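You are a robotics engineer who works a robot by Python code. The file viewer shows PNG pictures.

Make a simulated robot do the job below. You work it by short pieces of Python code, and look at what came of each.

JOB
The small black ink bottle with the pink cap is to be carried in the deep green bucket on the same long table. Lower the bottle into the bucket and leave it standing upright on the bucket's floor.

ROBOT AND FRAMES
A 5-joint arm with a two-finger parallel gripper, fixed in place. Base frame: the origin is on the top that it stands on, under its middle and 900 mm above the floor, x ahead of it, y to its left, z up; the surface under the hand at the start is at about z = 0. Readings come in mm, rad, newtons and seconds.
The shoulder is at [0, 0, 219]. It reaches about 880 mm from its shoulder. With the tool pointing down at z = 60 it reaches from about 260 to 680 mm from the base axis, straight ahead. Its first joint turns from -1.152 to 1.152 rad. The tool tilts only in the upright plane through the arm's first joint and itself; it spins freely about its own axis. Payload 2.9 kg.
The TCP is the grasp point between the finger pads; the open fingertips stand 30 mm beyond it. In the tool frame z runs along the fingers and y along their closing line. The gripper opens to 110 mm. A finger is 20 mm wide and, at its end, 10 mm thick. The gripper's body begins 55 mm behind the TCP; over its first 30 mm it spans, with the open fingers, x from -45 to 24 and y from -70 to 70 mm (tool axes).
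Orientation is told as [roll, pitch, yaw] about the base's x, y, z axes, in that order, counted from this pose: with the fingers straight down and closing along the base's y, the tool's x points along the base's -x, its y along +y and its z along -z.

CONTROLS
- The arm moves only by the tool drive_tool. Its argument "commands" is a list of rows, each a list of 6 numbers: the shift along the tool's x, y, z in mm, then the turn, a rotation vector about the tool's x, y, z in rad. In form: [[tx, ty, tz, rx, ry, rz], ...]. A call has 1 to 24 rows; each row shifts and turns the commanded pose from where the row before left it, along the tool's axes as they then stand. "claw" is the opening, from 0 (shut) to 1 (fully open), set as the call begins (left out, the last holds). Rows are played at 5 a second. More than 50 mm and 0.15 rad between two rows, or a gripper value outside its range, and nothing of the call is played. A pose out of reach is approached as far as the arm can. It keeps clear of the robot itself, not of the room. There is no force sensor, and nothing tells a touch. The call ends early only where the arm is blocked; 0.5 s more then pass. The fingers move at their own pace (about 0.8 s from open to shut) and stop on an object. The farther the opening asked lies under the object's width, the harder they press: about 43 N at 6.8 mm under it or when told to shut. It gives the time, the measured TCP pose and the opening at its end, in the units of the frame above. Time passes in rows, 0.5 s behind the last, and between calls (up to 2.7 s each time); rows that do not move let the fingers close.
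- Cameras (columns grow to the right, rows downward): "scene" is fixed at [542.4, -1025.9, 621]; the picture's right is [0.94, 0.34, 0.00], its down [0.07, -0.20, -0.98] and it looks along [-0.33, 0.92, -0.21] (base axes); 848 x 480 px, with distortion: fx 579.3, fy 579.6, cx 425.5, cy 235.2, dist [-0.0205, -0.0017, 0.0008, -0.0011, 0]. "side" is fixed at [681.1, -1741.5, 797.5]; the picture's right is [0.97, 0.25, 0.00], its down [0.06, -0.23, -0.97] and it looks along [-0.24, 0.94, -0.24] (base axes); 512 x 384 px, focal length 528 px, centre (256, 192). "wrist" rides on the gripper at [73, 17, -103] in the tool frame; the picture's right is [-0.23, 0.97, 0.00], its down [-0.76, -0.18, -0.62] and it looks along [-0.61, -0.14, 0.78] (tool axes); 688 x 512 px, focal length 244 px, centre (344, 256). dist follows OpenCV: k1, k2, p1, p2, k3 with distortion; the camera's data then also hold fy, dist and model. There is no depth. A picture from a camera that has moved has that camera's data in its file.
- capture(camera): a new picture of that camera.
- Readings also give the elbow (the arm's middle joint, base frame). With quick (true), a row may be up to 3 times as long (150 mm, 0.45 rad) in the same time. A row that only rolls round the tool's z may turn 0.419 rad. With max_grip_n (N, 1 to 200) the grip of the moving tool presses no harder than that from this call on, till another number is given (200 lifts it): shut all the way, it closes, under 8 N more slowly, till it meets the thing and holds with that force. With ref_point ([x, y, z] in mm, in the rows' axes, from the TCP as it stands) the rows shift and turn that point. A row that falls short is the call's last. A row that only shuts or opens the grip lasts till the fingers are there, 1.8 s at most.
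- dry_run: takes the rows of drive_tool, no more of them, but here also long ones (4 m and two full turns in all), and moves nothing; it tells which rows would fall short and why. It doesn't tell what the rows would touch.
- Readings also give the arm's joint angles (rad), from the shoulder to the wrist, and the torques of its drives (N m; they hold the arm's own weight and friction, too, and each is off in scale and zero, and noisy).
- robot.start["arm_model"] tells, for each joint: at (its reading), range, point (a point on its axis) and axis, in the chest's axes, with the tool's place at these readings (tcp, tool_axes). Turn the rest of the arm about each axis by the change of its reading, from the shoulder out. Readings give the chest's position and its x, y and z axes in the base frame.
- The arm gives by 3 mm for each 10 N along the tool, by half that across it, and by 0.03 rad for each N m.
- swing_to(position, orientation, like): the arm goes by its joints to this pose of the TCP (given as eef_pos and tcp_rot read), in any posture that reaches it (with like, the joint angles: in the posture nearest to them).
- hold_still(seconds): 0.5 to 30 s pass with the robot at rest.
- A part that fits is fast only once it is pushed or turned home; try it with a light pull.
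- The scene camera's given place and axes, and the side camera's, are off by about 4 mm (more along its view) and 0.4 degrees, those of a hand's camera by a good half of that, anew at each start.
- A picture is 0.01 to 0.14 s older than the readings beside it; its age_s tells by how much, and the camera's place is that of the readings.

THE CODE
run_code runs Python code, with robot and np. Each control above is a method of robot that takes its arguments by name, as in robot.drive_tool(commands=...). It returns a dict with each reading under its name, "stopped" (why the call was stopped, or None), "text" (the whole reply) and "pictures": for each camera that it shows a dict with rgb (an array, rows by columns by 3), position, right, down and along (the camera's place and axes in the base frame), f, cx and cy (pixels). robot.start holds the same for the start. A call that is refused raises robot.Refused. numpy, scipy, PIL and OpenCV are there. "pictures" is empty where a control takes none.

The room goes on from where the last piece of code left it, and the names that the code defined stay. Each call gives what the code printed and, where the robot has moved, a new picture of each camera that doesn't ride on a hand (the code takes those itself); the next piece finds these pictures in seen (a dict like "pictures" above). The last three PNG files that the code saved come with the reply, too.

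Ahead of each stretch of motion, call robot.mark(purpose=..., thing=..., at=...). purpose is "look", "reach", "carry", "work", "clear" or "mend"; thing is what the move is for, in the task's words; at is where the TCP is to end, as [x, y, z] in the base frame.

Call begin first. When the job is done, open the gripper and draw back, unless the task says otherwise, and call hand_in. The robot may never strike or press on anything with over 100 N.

Request:
begin()

```text
The code runs in /workdir/runs/start0.
clock: 0.0
eef_pos: [263.1, 177.9, 550.9]
tcp_rot: [0.001, 0.0, 0.0]
grip_width: 110.0
joint angles: [-0.593, 0.021, 0.0, 1.031, 0.0, 2.089, 0.593]
joint torques: [-0.08, -5.73, 0.01, -3.92, 0.03, 0.13, -0.02]
elbow: [29.0, 20.4, 557.2]
chest position: [0.2, -0.5, 219.3]
chest axes: [[1.0, 0.0004, 0.0], [-0.0004, 1.0, 0.0], [0.0, 0.0, 1.0]]
at 0 s; pictures: scene, side
```

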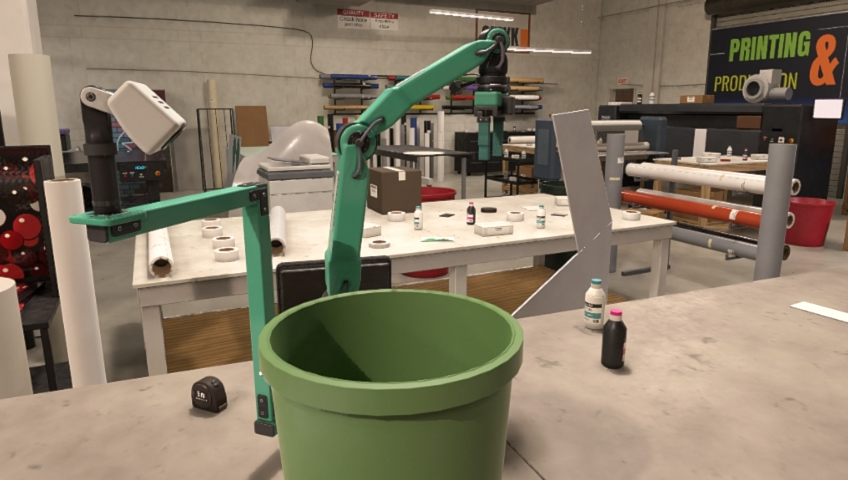

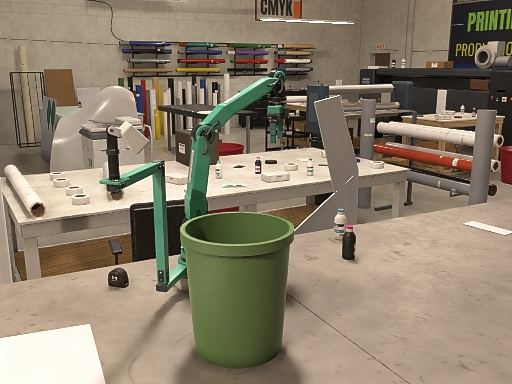

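```python
import json
from PIL import Image
print(robot.start.keys())
print(json.dumps(robot.start['arm_model'],default=str))
print(robot.start['text'])
P=robot.start['pictures']
for k,v in P.items():
    print(k,{a:b for a,b in v.items() if a!='rgb'})
r=robot.capture(camera='wrist')
print(r.keys(), r['text'])
w=r['pictures']['wrist']
print({a:b for a,b in w.items() if a!='rgb'})
Image.fromarray(w['rgb']).resize((1376,1024),Image.LANCZOS).save('w0.png')
Image.fromarray(P['scene']['rgb']).resize((1696,960),Image.LANCZOS).save('s0.png')
Image.fromarray(P['side']['rgb']).resize((1536,1152),Image.LANCZOS).save('d0.png')
```

```text
dict_keys(['stopped', 'text', 'clock', 'eef_pos', 'tcp_rot', 'grip_width', 'joint angles', 'joint torques', 'elbow', 'chest position', 'chest axes', 'pictures', 'arm_model'])
{"at": [-0.59324, 0.02147, 0.0, 1.03114, 0.0, 2.08898, 0.59289], "range": [[-1.11701, 1.11701], [-1.46608, 2.05949], [0.0, 0.0], [0.03491, 2.56563], [0.0, 0.0], [-1.8675, 2.16421], [-3.00197, 3.00197]], "point": [[0.0, 0.0, -119.0], [0.0, 0.0, 0.0], [1.8, 1.2, 102.0], [30.2, 20.3, 339.3], [96.6, 65.1, 418.5], [263.1, 177.4, 533.0], [263.1, 177.4, 467.0]], "axis": [[0.0, 0.0, -1.0], [-0.5591, 0.8291, 0.0], [0.0, 0.0, 0.0], [-0.5591, 0.8291, 0.0], [0.0, 0.0, 0.0], [-0.5591, 0.8291, 0.0], [0.0, 0.0, -1.0]], "slides": [false, false, false, false, false, false, false], "tcp": [263.1, 177.4, 332.0], "tool_axes": [[-1.0, -0.0004, 0.0], [-0.0004, 1.0, 0.0], [0.0, 0.0, -1.0]]}
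clock: 0.0
eef_pos: [263.1, 177.9, 550.9]
tcp_rot: [0.001, 0.0, 0.0]
grip_width: 110.0
joint angles: [-0.593, 0.021, 0.0, 1.031, 0.0, 2.089, 0.593]
joint torques: [-0.08, -5.73, 0.01, -3.92, 0.03, 0.13, -0.02]
elbow: [29.0, 20.4, 557.2]
chest position: [0.2, -0.5, 219.3]
chest axes: [[1.0, 0.0004, 0.0], [-0.0004, 1.0, 0.0], [0.0, 0.0, 1.0]]
scene {'position': array([  542.4, -1025.9,   621. ]), 'right': array([0.942 , 0.3357, 0.    ]), 'down': array([ 0.0702, -0.1971, -0.9779]), 'along': array([-0.3283,  0.9211, -0.2092]), 'f': 579.3, 'cx': 425.5, 'cy': 235.2, 'fy': 579.6, 'dist': array([-0.0205, -0.0017,  0.0008, -0.0011,  0.    ]), 'model': 'radial', 'age_s': 0.041}
wrist {'position': array([188.1, 195. , 655. ]), 'right': array([ 2.269e-01,  9.739e-01, -8.000e-04]), 'down': array([ 0.7625, -0.1772,  0.6222]), 'along': array([ 0.6058, -0.1418, -0.7829]), 'f': 244.4, 'cx': 344.0, 'cy': 256.0, 'age_s': 0.044}
side {'position': array([  681.1, -1741.5,   797.5]), 'right': array([0.9679, 0.2512, 0.    ]), 'down': array([ 0.0591, -0.2276, -0.972 ]), 'along': array([-0.2442,  0.9408, -0.2352]), 'f': 527.5, 'cx': 256.0, 'cy': 192.0, 'age_s': 0.032}
dict_keys(['stopped', 'text', 'taken', 'pictures']) taken
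{'position': array([188.1, 195. , 655. ]), 'right': array([ 2.269e-01,  9.739e-01, -8.000e-04]), 'down': array([ 0.7625, -0.1772,  0.6222]), 'along': array([ 0.6058, -0.1418, -0.7829]), 'f': 244.4, 'cx': 344.0, 'cy': 256.0, 'age_s': 0.044}
at 0 s; pictures: w0.png, s0.png, d0.png
```

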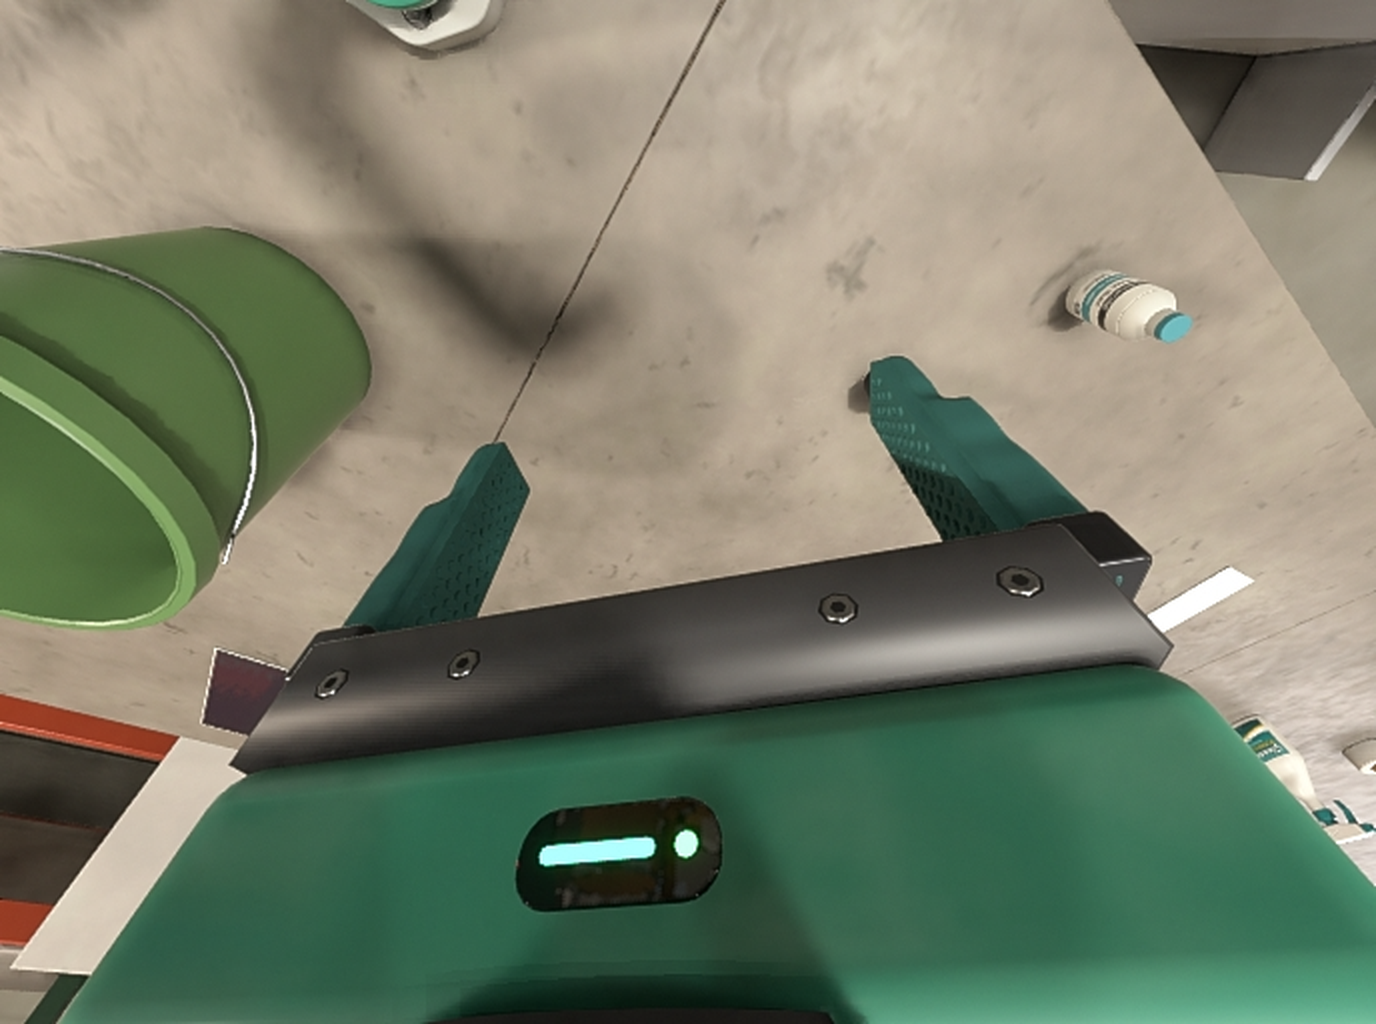

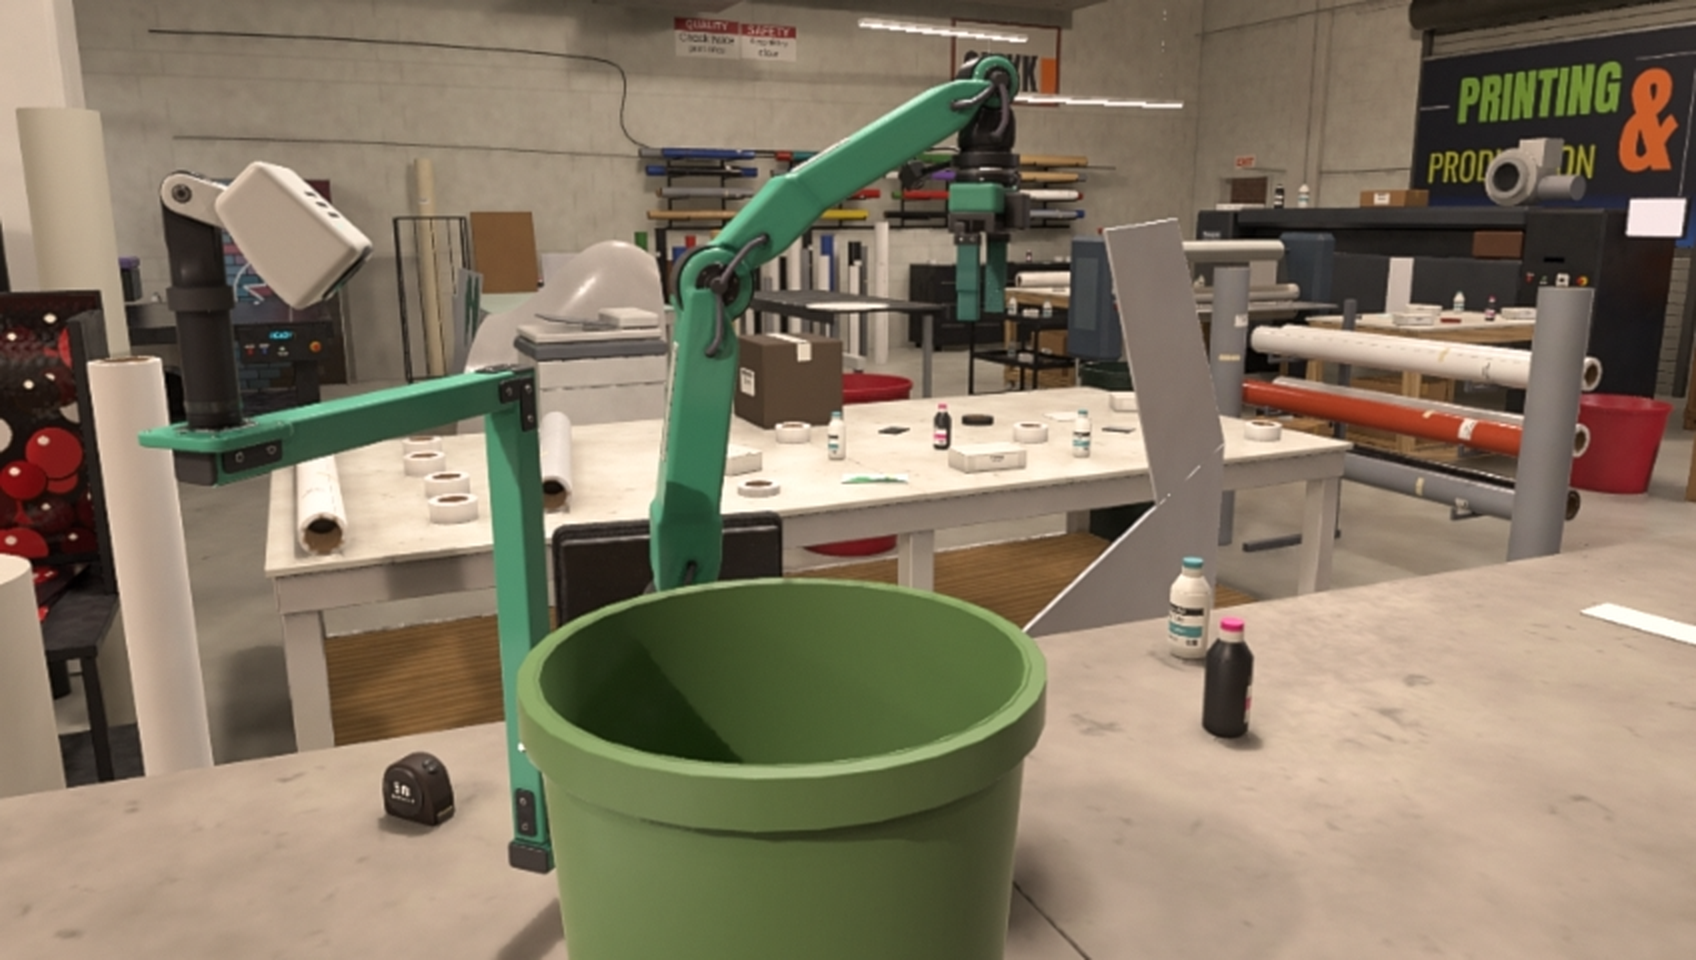

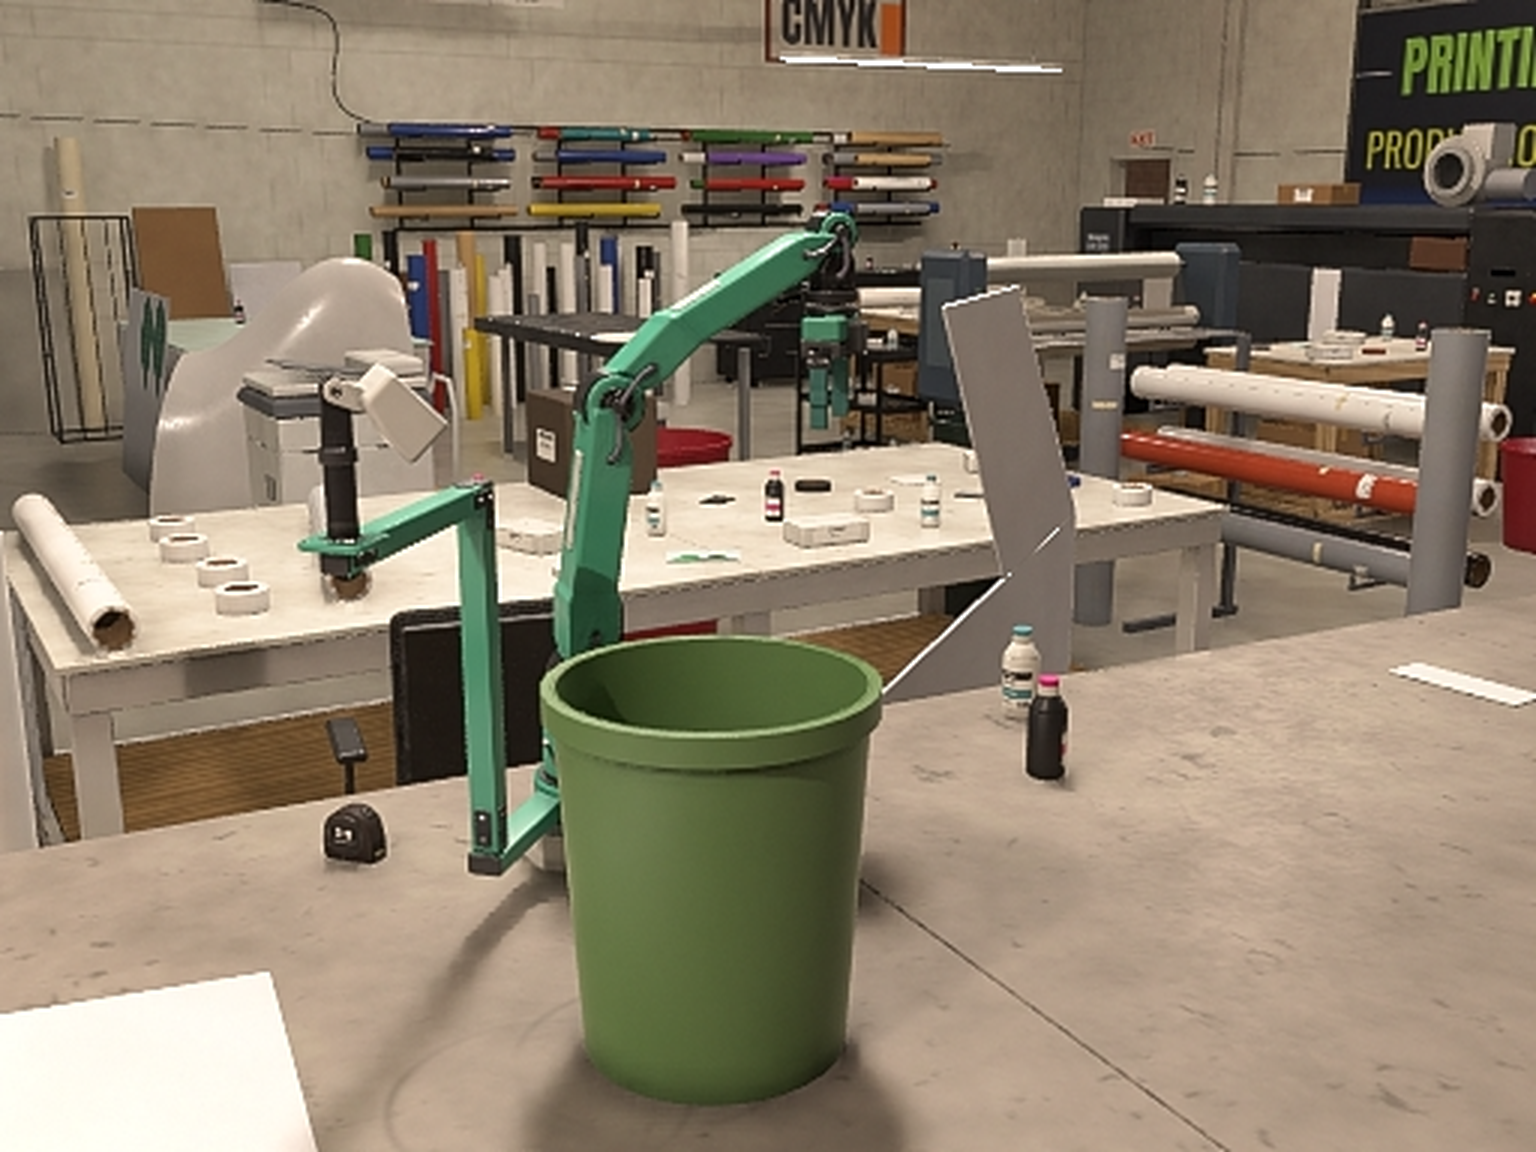

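```python
import cv2
def ray(c,u,v):
    fx=c['f']; fy=c.get('fy',fx)
    if 'dist' in c:
        K=np.array([[fx,0,c['cx']],[0,fy,c['cy']],[0,0,1]])
        x,y=cv2.undistortPoints(np.array([[[u,v]]],float),K,np.array(c['dist'],float))[0,0]
    else: x,y=(u-c['cx'])/fx,(v-c['cy'])/fy
    d=x*c['right']+y*c['down']+c['along']
    return np.array(c['position'],float),d/np.linalg.norm(d)
def onz(c,u,v,z=0):
    o,d=ray(c,u,v); return o+d*(z-o[2])/d[2]
def proj(c,p):
    p=np.atleast_2d(np.array(p,float))-c['position']
    X=np.stack([p@c['right'],p@c['down'],p@c['along']],1)
    fx=c['f']; fy=c.get('fy',fx)
    K=np.array([[fx,0,c['cx']],[0,fy,c['cy']],[0,0,1]])
    return cv2.projectPoints(X,np.zeros(3),np.zeros(3),K,np.array(c.get('dist',np.zeros(5)),float))[0][:,0]
def tri(obs):
    A=np.zeros((3,3));b=np.zeros(3)
    for c,u,v in obs:
        o,d=ray(c,u,v);M=np.eye(3)-np.outer(d,d);A+=M;b+=M@o
    return np.linalg.solve(A,b)
def crop(c,x0,y0,x1,y1,s,name,grid=10):
    from PIL import ImageDraw
    im=Image.fromarray(c['rgb'][y0:y1,x0:x1]).resize(((x1-x0)*s,(y1-y0)*s),Image.BICUBIC)
    d=ImageDraw.Draw(im)
    for x in range(-(-x0//grid)*grid,x1,grid):
        X=(x-x0+.5)*s; d.line([(X,0),(X,8)],fill='yellow'); d.text((X+2,8),str(x),fill='yellow')
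    for y in range(-(-y0//grid)*grid,y1,grid):
        Y=(y-y0+.5)*s; d.line([(0,Y),(8,Y)],fill='yellow'); d.text((10,Y-4),str(y),fill='yellow')
    im.save(name); return im
S=P['scene'];D=P['side'];W0=w
crop(S,570,265,650,380,10,'a.png');crop(D,320,200,380,270,14,'b.png');crop(S,440,15,540,175,7,'c.png')
print(onz(S,613,364),onz(D,348,257))
print(tri([(S,616,310),(D,349.5,226)]))
print(onz(S,594,326),onz(D,339.5,236), tri([(S,596.5,280),(D,340.5,209),(W0,587,163)]))
```

```text
[532.94933721 407.89186324   0.        ] [ 5.28083989e+02  4.07571013e+02 -1.13686838e-13]
[529.57864817 408.94553167 139.99402408]
[469.74665925 665.79457971   0.        ] [464.10324046 683.14550816   0.        ] [465.81483536 647.53994514 143.24836784]
at 0 s; pictures: a.png, b.png, c.png
```

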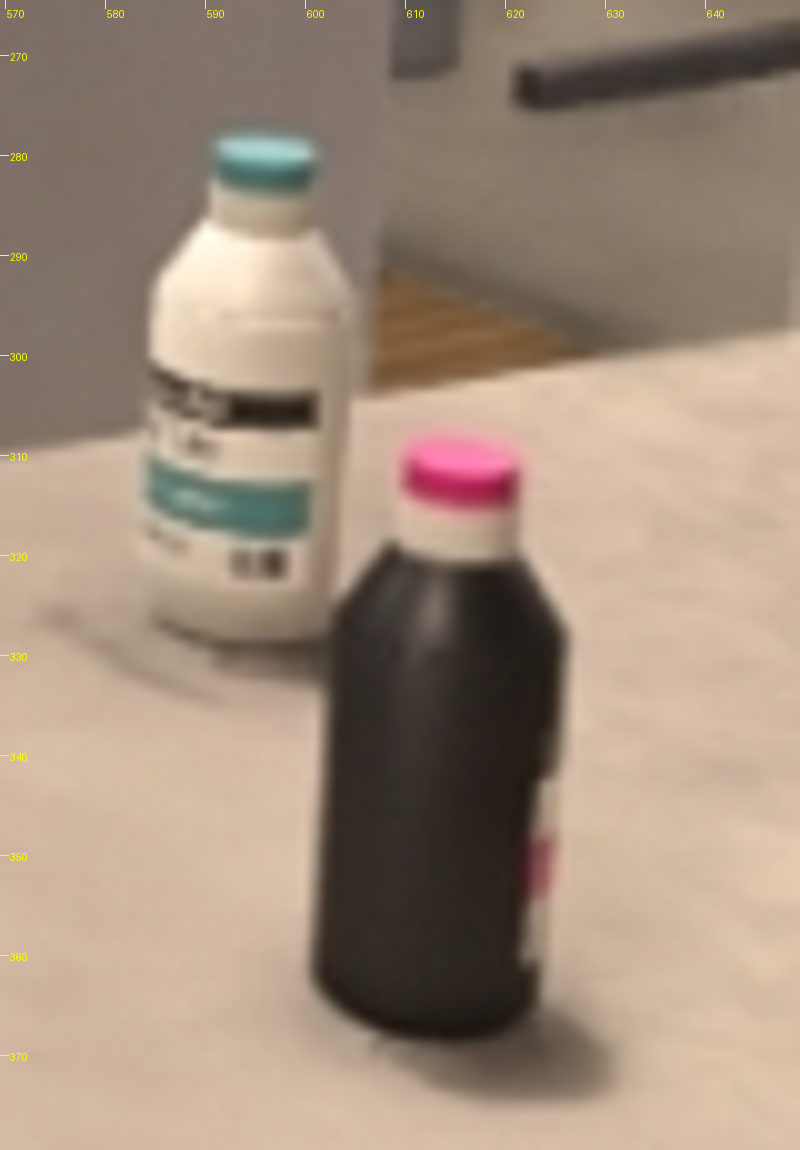

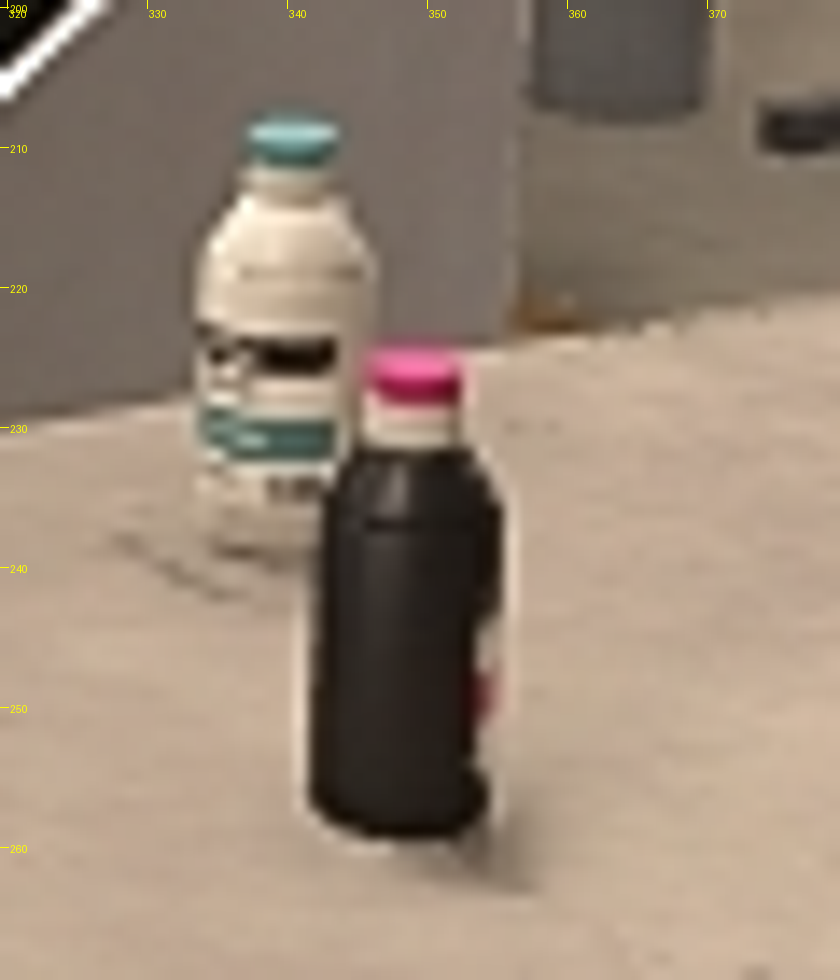

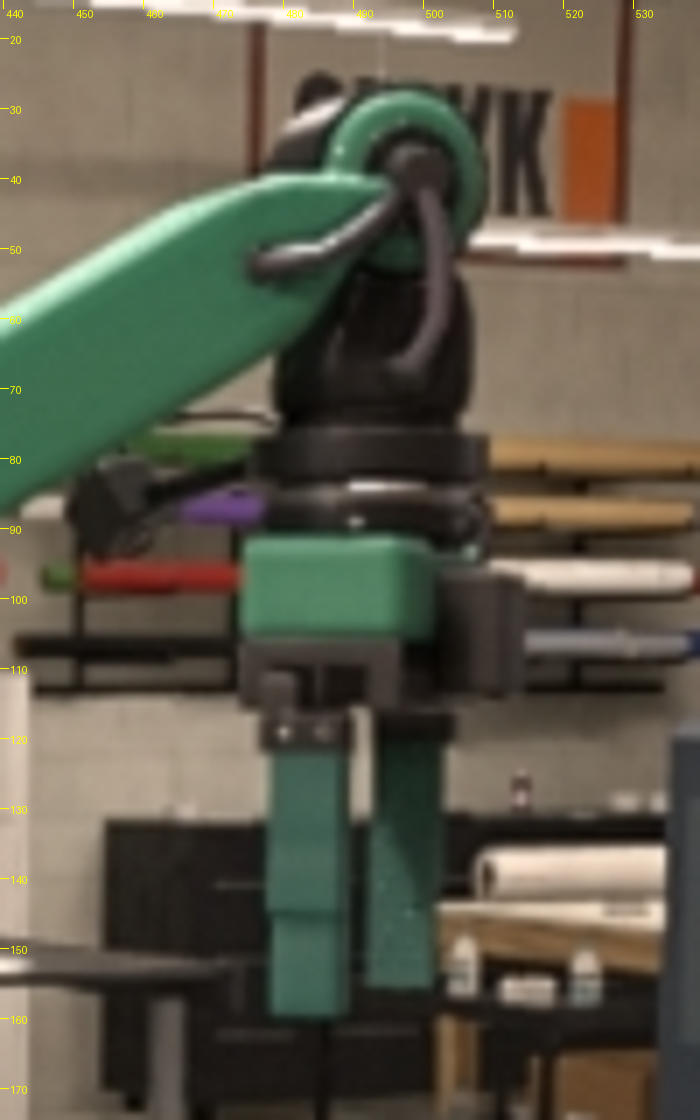

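```python
crop(S,250,280,535,430,6,'a.png');crop(D,170,200,310,380,7,'b.png');crop(W0,0,100,200,330,6,'c.png')
for c in (S,D,W0):
    print(proj(c,[[263.1,177.9-60,520.9],[263.1,177.9+60,520.9],[263.1,177.9,752]]))
```

```text
[[485.46751913 162.1438482 ]
 [498.51508632 157.76238837]
 [494.82653644  45.67984001]]
[[273.20272959 142.71743432]
 [280.08120335 138.35974876]
 [277.32796748  77.25530689]]
[[ 256.20498791  236.93417092]
 [ 443.74045068  198.68145771]
 [ 341.5090478  -793.3576305 ]]
at 0 s; pictures: a.png, b.png, c.png
```

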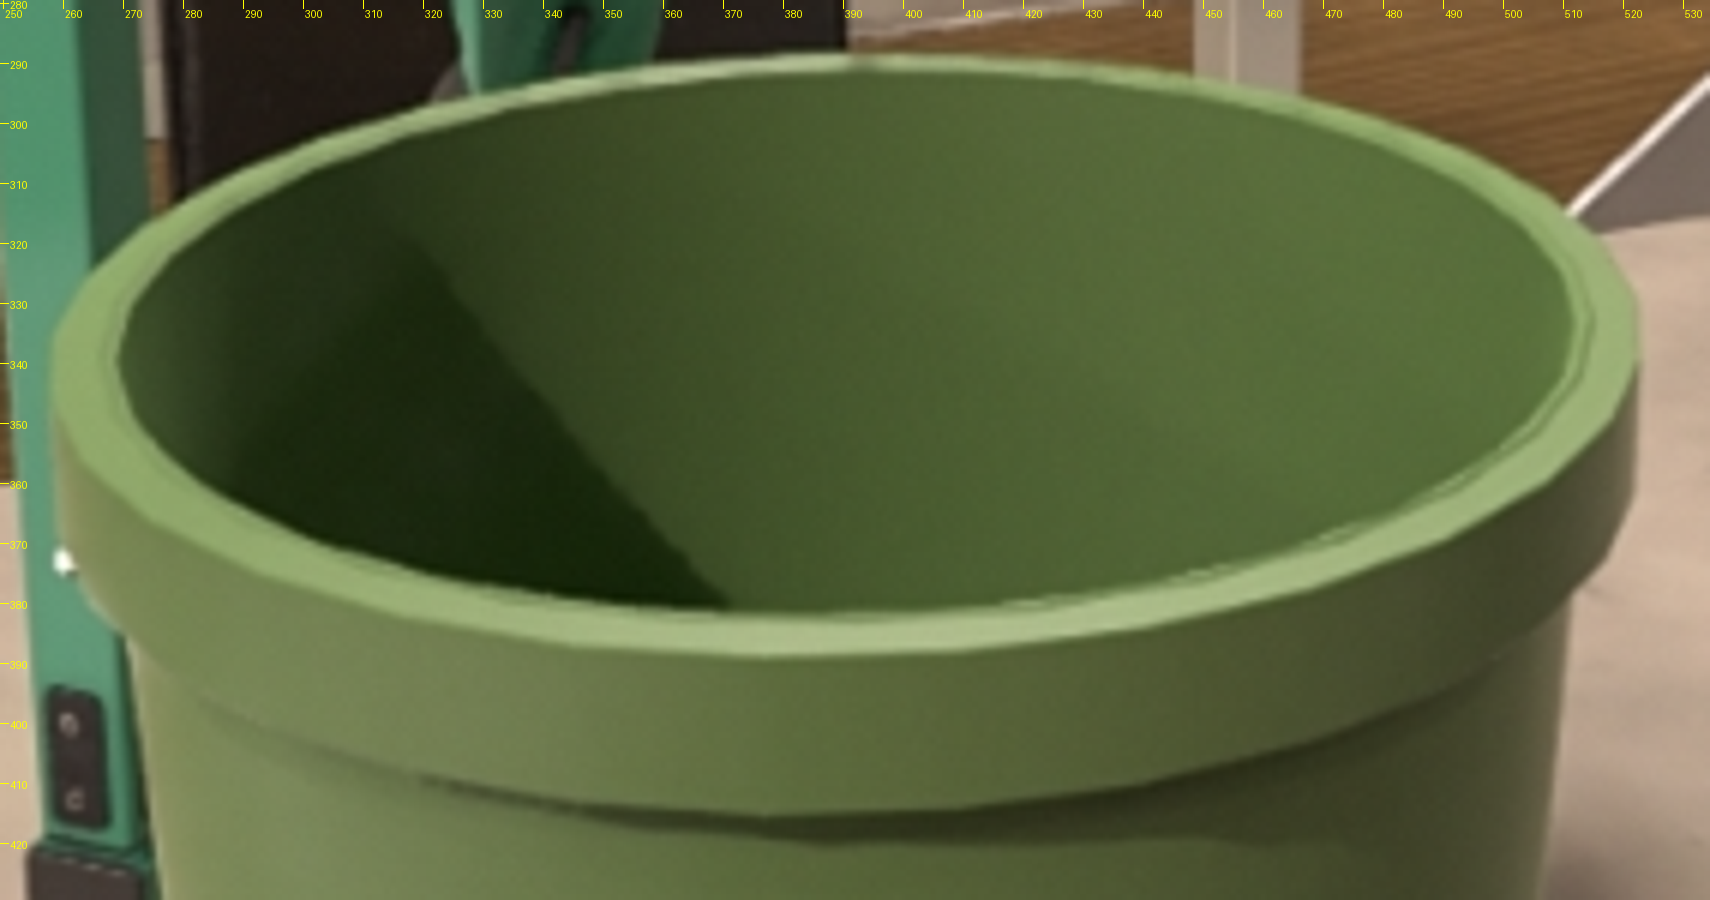

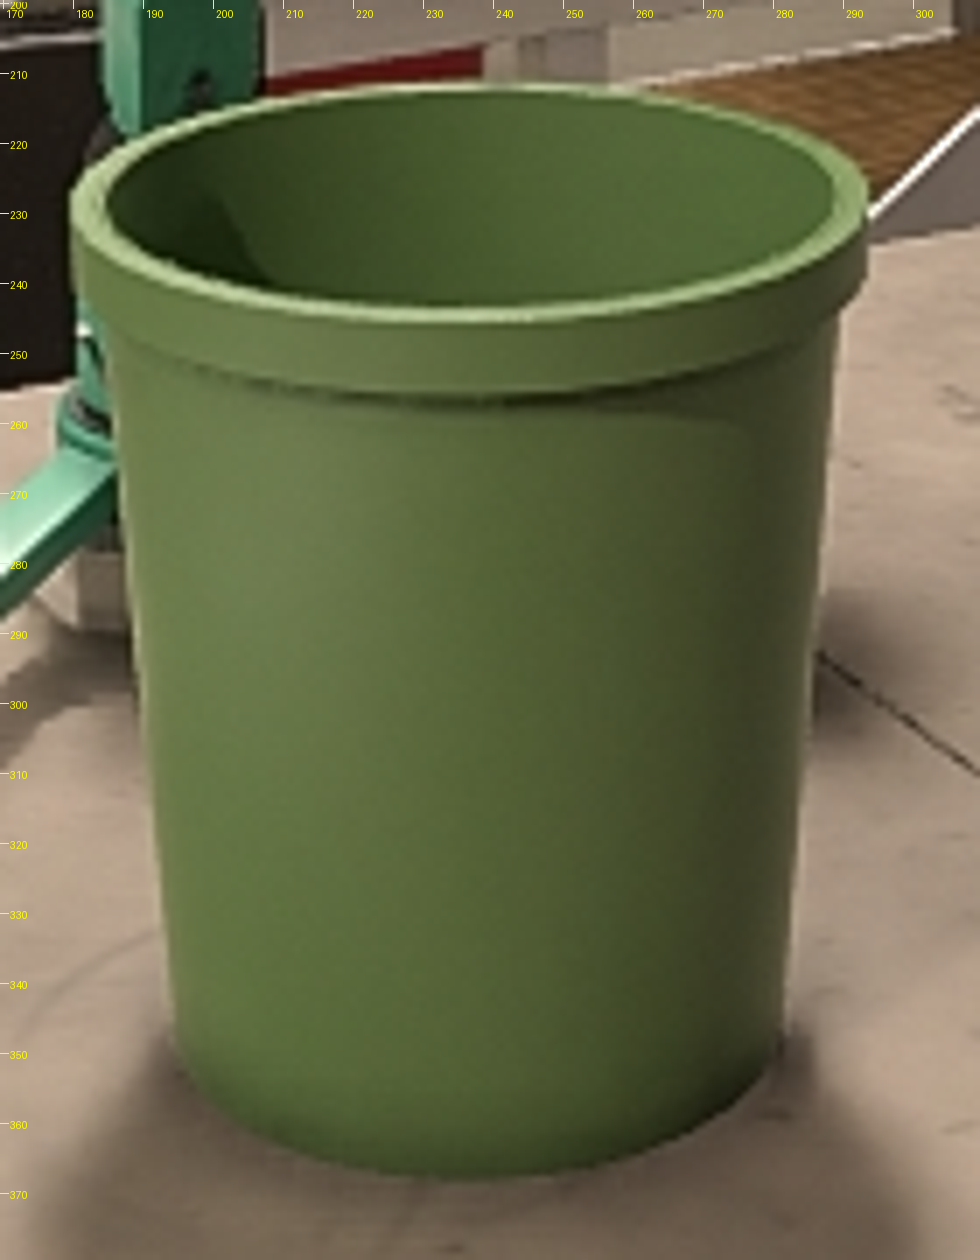

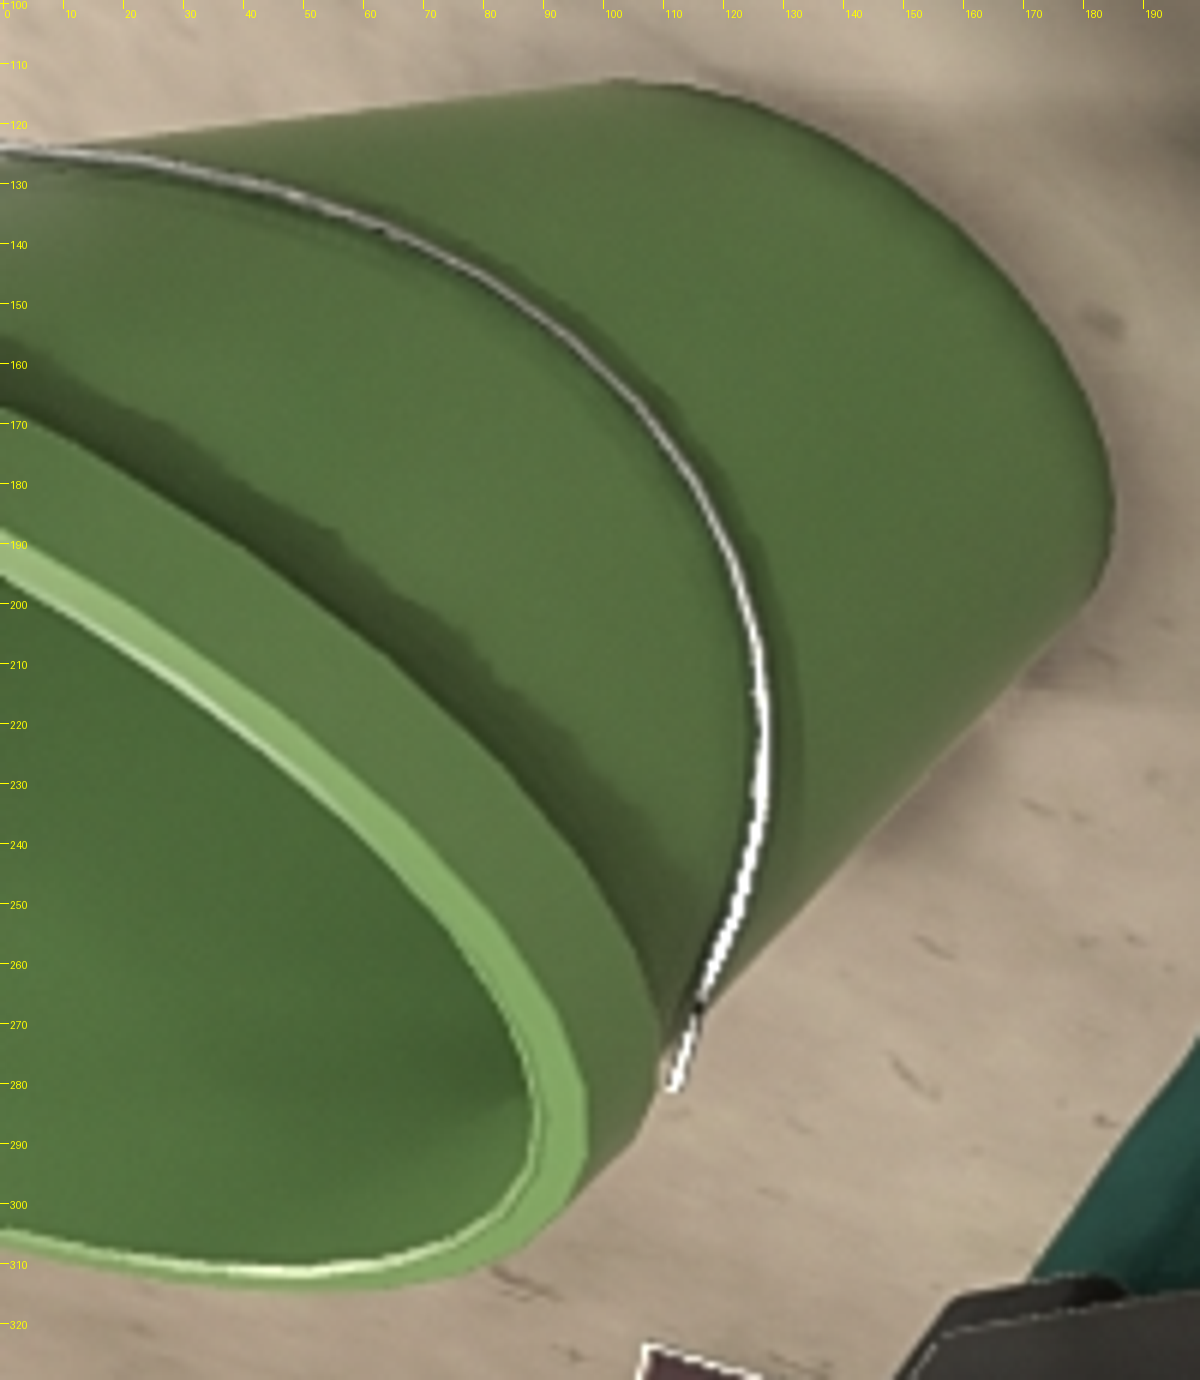

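```python
from scipy.optimize import least_squares
def cv(pts,x0,y0,s): return [(x0+x/s-.5,y0+y/s-.5) for x,y in pts]
Sin=cv([(118,357),(170,262),(300,172),(500,113),(700,80),(870,70),(1100,82),(1300,122),(1480,200),(1573,320),(1500,440),(1300,540),(1000,602),(800,612),(500,590),(300,520),(160,425)],250,280,6)
Sout=cv([(52,360),(90,272),(300,145),(600,72),(870,53),(1200,80),(1450,150),(1600,245),(1640,330),(1612,420),(1445,542),(1145,628),(770,658),(400,617),(152,521)],250,280,6)
Din=cv([(105,203),(200,135),(350,101),(490,92),(650,103),(780,143),(833,195),(760,258),(600,300),(450,309),(300,297),(170,262)],170,200,7)
Dout=cv([(70,205),(130,143),(300,95),(490,82),(700,103),(830,152),(869,195),(800,264),(620,312),(450,323),(280,310),(130,266)],170,200,7)
Win=cv([(0,578),(200,708),(400,868),(500,1010),(533,1120),(500,1205),(400,1255),(280,1266),(130,1254),(0,1230)],0,100,6)
Wout=cv([(0,525),(200,650),(420,830),(550,1000),(587,1130),(530,1240),(420,1283),(300,1291),(150,1277),(0,1243)],0,100,6)
Dbot=cv([(180,1055),(230,1115),(330,1160),(480,1178),(620,1160),(720,1118),(778,1055)],170,200,7)
Wbot=cv([(640,80),(760,105),(900,180),(1020,290),(1090,400),(1115,510),(1100,585)],0,100,6)
def res(p,sets):
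    o=[]
    for c,pts,ri in sets:
        for u,v in pts:
            q=onz(c,u,v,p[2]); 
            th=np.linspace(0,2*np.pi,720)
            C=proj(c,np.stack([p[0]+p[ri]*np.cos(th),p[1]+p[ri]*np.sin(th),p[2]+0*th],1))
            a=C[:-1];b=C[1:];t=np.clip(((np.array([u,v])-a)*(b-a)).sum(1)/((b-a)**2).sum(1),0,1)
            dd=np.linalg.norm(a+t[:,None]*(b-a)-[u,v],axis=1).min()
            o.append(dd*np.sign(np.hypot(q[0]-p[0],q[1]-p[1])-p[ri]))
    return o
for nm,sets in [('all',[(S,Sin,3),(S,Sout,4),(D,Din,3),(D,Dout,4),(W0,Win,3),(W0,Wout,4)]),('SW',[(S,Sin,3),(S,Sout,4),(W0,Win,3),(W0,Wout,4)]),('SD',[(S,Sin,3),(S,Sout,4),(D,Din,3),(D,Dout,4)])]:
    f=least_squares(res,[300,-400,360,135,148],args=(sets,),diff_step=1e-4);print(nm,f.x.round(1),np.std(f.fun))
f=least_squares(lambda p:res([p[0],p[1],0,p[2]],[(D,Dbot,3),(W0,Wbot,3)]),[300,-400,120],diff_step=1e-4);print(f.x,np.std(f.fun))
f=least_squares(lambda p:res([p[0],p[1],0,p[2]],[(D,Dbot,3)]),[300,-400,120],diff_step=1e-4);print(f.x,np.std(f.fun))
f=least_squares(lambda p:res([p[0],p[1],0,p[2]],[(W0,Wbot,3)]),[300,-400,120],diff_step=1e-4);print(f.x,np.std(f.fun))
```

```text
all [ 276.3 -402.   359.3  145.7  160.1] 0.7646890644576645
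SW [ 276.1 -402.2  359.2  145.9  160.3] 0.6851435131370103
SD [ 285.1 -423.5  368.1  140.9  155.2] 0.5567125190790714
[ 277.24621634 -399.48953555  127.00305515] 0.43664418504292835
[ 278.81548667 -396.86989139  128.37296783] 0.10808966096287578
[ 276.12807926 -400.42935984  127.34847855] 0.09003689308957984
at 0 s; pictures: none, as the robot has not moved
```

```python
crop(S,325,15,525,195,7,'a.png');crop(W0,400,120,620,240,7,'b.png')
print('mast',tri([(S,263,427),(D,162,288)]),tri([(S,256,186),(D,159,162)]))
print(onz(W0,432,190,0))
print(proj(W0,[[535,390,0],[535,390,140],[530,408,0]]))
```

```text
mast [ -16.04140402 -277.45678854   93.99043418] [ -10.74488267 -265.36288068  505.86466682]
[519.71787547 371.77635868   0.        ]
[[438.60558045 193.57883498]
 [456.26319223 218.24606421]
 [445.18092473 190.59253132]]
at 0 s; pictures: a.png, b.png
```

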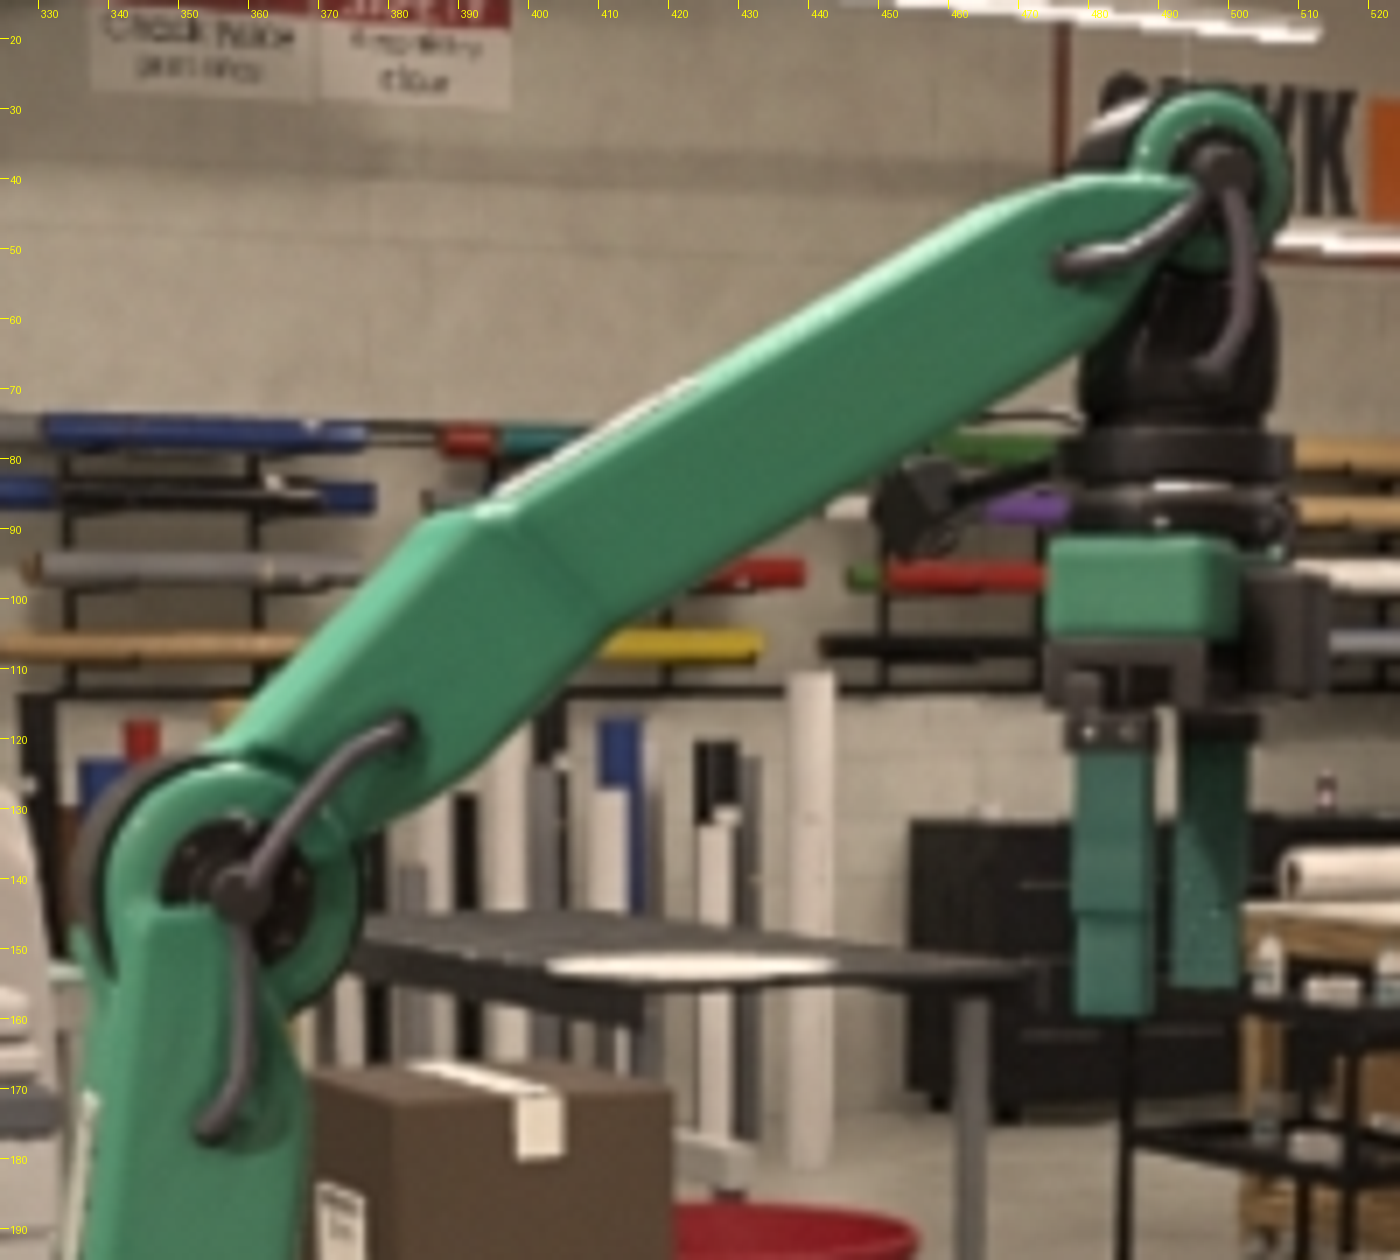

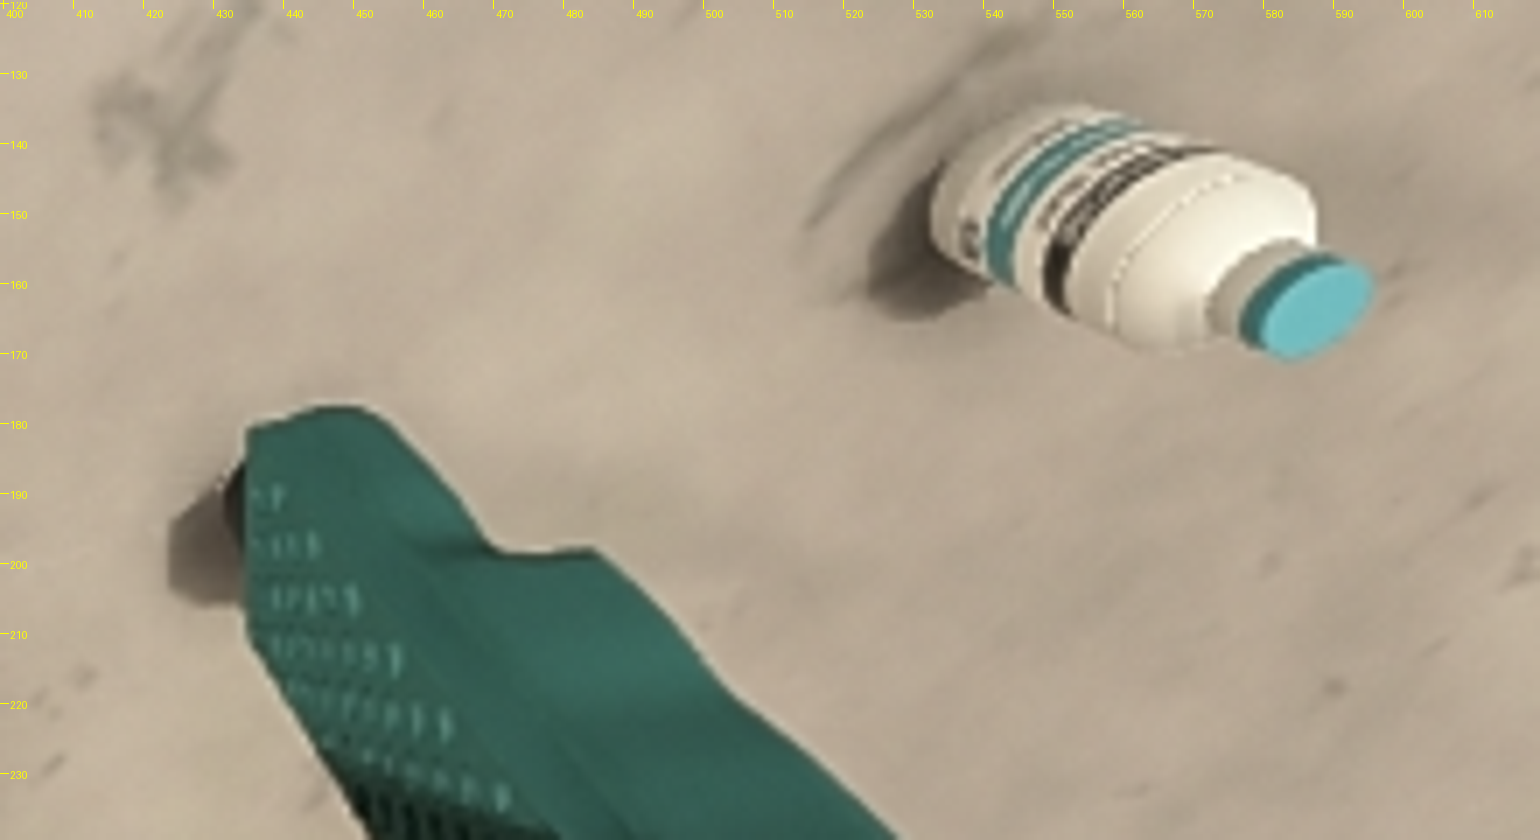

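```python
from scipy.spatial.transform import Rotation as Rot
az0=0.5932; n=np.array([-np.sin(az0),np.cos(az0),0]); e=np.array([np.cos(az0),np.sin(az0),0])
def onplane(u,v,off=0):
    o,d=ray(S,u+2.1,v+2.6); p=o+d*((off-o@n)/(d@n)); return np.array([p@e,p[2]])
E=np.array([36.4,558.3]);Wr=np.array([317.3,752.]); a=(Wr-E)/np.linalg.norm(Wr-E); b=np.array([-a[1],a[0]])
low=cv([(360,835),(460,775),(610,625),(850,475),(1080,345)],325,15,7)
for off in (0,-25):
    print([(round((onplane(u,v,off)-E)@a),round((onplane(u,v,off)-E)@b)) for u,v in low])
L=341.2
def ik(r,z,t):
    w=np.array([r-201*np.sin(t),z+201*np.cos(t)-219]);d=np.linalg.norm(w)
    if d>2*L: return None
    h=np.arccos(d/2/L);ph=np.arctan2(w[0],w[1])
    el=L*np.array([np.sin(ph-h),np.cos(ph-h)])
    fa=ph+h
    q6=2.089-(fa-np.arctan2(280.9,193.7))-t
    return el+[0,219],w+[0,219],d,q6
def clear(r,z,t):
    el,w,d,q6=ik(r,z,t);a=(w-el)/L;b=np.array([-a[1],a[0]])
    p=np.array([345,360])-el
    return round(p@a),round(-p@b),round(d),round(q6,2)
for t in (0.15,0.2,0.26):
    print(t,[ (r,z,clear(r,z,t)) for r,z in [(487,150),(510,150),(525,150),(510,105),(450,545),(470,540),(665,146),(650,215)] if ik(r,z,t)])
```

```text
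[(39, -10), (73, -13), (133, -3), (215, -9), (294, -17)]
[(36, -7), (69, -10), (128, 0), (209, -6), (285, -14)]
0.15 [(487, 150, (239, 46, 475, np.float64(0.81))), (510, 150, (217, 54, 497, np.float64(0.84))), (525, 150, (202, 57, 512, np.float64(0.87))), (510, 105, (198, 30, 487, np.float64(0.73))), (450, 545, (31, 238, 672, np.float64(2.06))), (470, 540, (3, 195, 681, np.float64(2.14))), (665, 146, (52, 21, 647, np.float64(1.21))), (650, 215, (67, 55, 650, np.float64(1.33)))]
0.2 [(487, 150, (247, 42, 465, np.float64(0.74))), (510, 150, (226, 50, 487, np.float64(0.78))), (525, 150, (211, 54, 502, np.float64(0.8))), (510, 105, (206, 26, 477, np.float64(0.66))), (450, 545, (51, 257, 665, np.float64(1.96))), (470, 540, (30, 229, 673, np.float64(2.0))), (665, 146, (62, 31, 637, np.float64(1.12))), (650, 215, (79, 65, 640, np.float64(1.24)))]
0.26 [(487, 150, (256, 35, 453, np.float64(0.66))), (510, 150, (236, 44, 475, np.float64(0.69))), (525, 150, (222, 49, 490, np.float64(0.71))), (510, 105, (214, 20, 465, np.float64(0.58))), (450, 545, (74, 274, 655, np.float64(1.86))), (470, 540, (55, 252, 664, np.float64(1.88))), (665, 146, (75, 39, 625, np.float64(1.01))), (650, 215, (94, 73, 628, np.float64(1.13)))]
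at 0 s; pictures: none, as the robot has not moved
```

```python
R0=np.diag([-1.,1,-1])
def pose(q):
    r,az,z,t,sp=q
    R=Rot.from_euler('z',az).as_matrix()@Rot.from_euler('y',-t).as_matrix()@R0@Rot.from_euler('z',sp).as_matrix()
    return np.array([r*np.cos(az),r*np.sin(az),z]),R
def rows_of(q0,qs):
    p,R=pose(q0);rows=[]
    for q in qs:
        p2,R2=pose(q)
        rows.append([*(R.T@(p2-p)),*Rot.from_matrix(R.T@R2).as_rotvec()]);p,R=p2,R2
    return [[float(x) for x in r] for r in rows]
def ease(n,a=0.3,b=0.3):
    t=np.linspace(0,1,1001);v=np.ones_like(t)
    if a>0: v=np.minimum(v,np.sin(np.clip(t/a,0,1)*np.pi/2))
    if b>0: v=np.minimum(v,np.sin(np.clip((1-t)/b,0,1)*np.pi/2))
    s=np.r_[0,np.cumsum((v[1:]+v[:-1])/2)];s/=s[-1]
    return np.interp(np.arange(1,n+1)/n,t,s)
def line(q0,q1,n,a=0.3,b=0.3):
    q0=np.array(q0,float);q1=np.array(q1,float)
    return [q0+(q1-q0)*s for s in ease(n,a,b)]
def show(r):
    print({k:r[k] for k in ('stopped','clock','eef_pos','tcp_rot','grip_width','joint angles','joint torques','elbow')})
T=0.17
def graspq(bx,by,gz,back=0):
    d=20+back
    return np.array([np.hypot(bx,by)-d*np.sin(T),np.arctan2(by,bx),gz+d*np.cos(T),T,0])
azs=np.arctan2(177.9,263.1)
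qc=np.array([np.hypot(263.1,177.9),azs,550.9,0,azs])
q1=graspq(535,395,130,55)
rows=rows_of(qc,line(qc,q1,13))
print(np.abs(rows).max(0),max(np.linalg.norm(r[:3]) for r in rows),pose(q1)[0])
dr=robot.dry_run(commands=rows);print(dr['text'])
```

```text
[2.79641566e+01 1.64743974e+01 3.75431718e+01 7.58257945e-03
 1.63682053e-02 6.25553435e-02] 47.479581188707286 [524.79210544 387.46333019 203.91885752]
every row is in reach
at 0 s; pictures: scene, side
```

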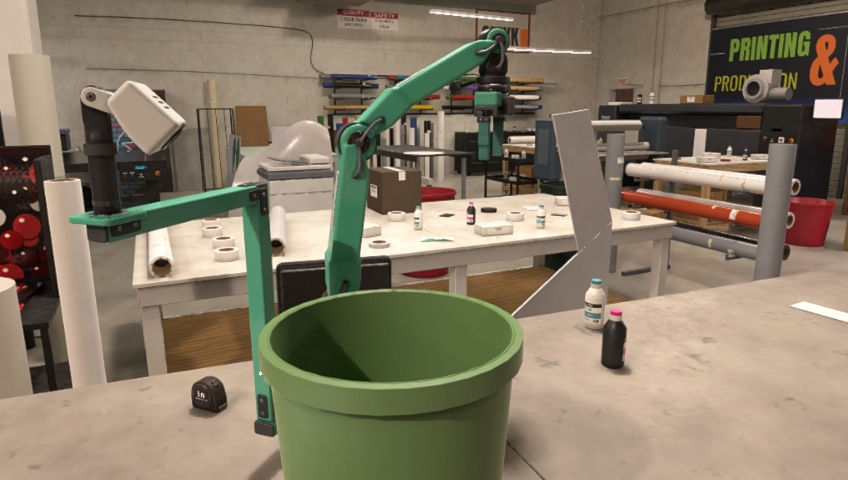

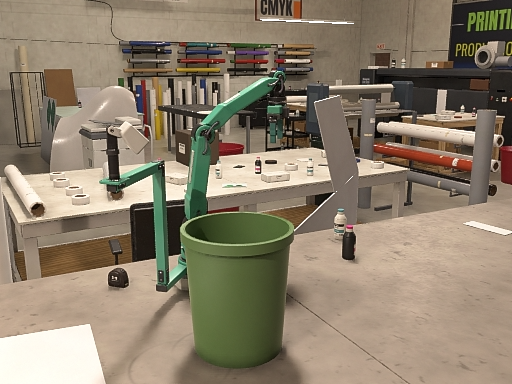

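```python
robot.mark(purpose='reach',thing='small black ink bottle with the pink cap',at=[float(x) for x in pose(q1)[0]])
r=robot.drive_tool(commands=rows,claw=0.6);show(r);qc=q1
print(pose(qc)[0],Rot.from_matrix(pose(qc)[1]@R0.T).as_euler('xyz'))
W1=robot.capture(camera='wrist')['pictures']['wrist'];S1=robot.capture(camera='scene')['pictures']['scene']
print({a:b for a,b in W1.items() if a!='rgb'})
Image.fromarray(W1['rgb']).resize((1376,1024),Image.LANCZOS).save('w1.png')
crop(S1,560,200,670,380,7,'a.png');
```

```text
{'stopped': None, 'clock': 3.1, 'eef_pos': [524.5, 387.2, 204.4], 'tcp_rot': [0.0, -0.166, 0.635], 'grip_width': 65.7, 'joint angles': [-0.635, 0.867, 0.0, 0.829, 0.0, 1.278, 0.0], 'joint torques': [0.05, -14.69, 0.08, -5.43, 0.04, -0.15, -0.05], 'elbow': [224.6, 167.2, 416.0]}
[524.79210544 387.46333019 203.91885752] [ 5.55111512e-17 -1.70000000e-01  6.35982453e-01]
{'position': array([442.5, 348.3, 295.2]), 'right': array([-0.3978,  0.9167,  0.0389]), 'down': array([0.6265, 0.2404, 0.7414]), 'along': array([ 0.6702,  0.3193, -0.6699]), 'f': 244.4, 'cx': 344.0, 'cy': 256.0, 'age_s': 0.047}
at 3 s; pictures: scene, side, w1.png, a.png
```

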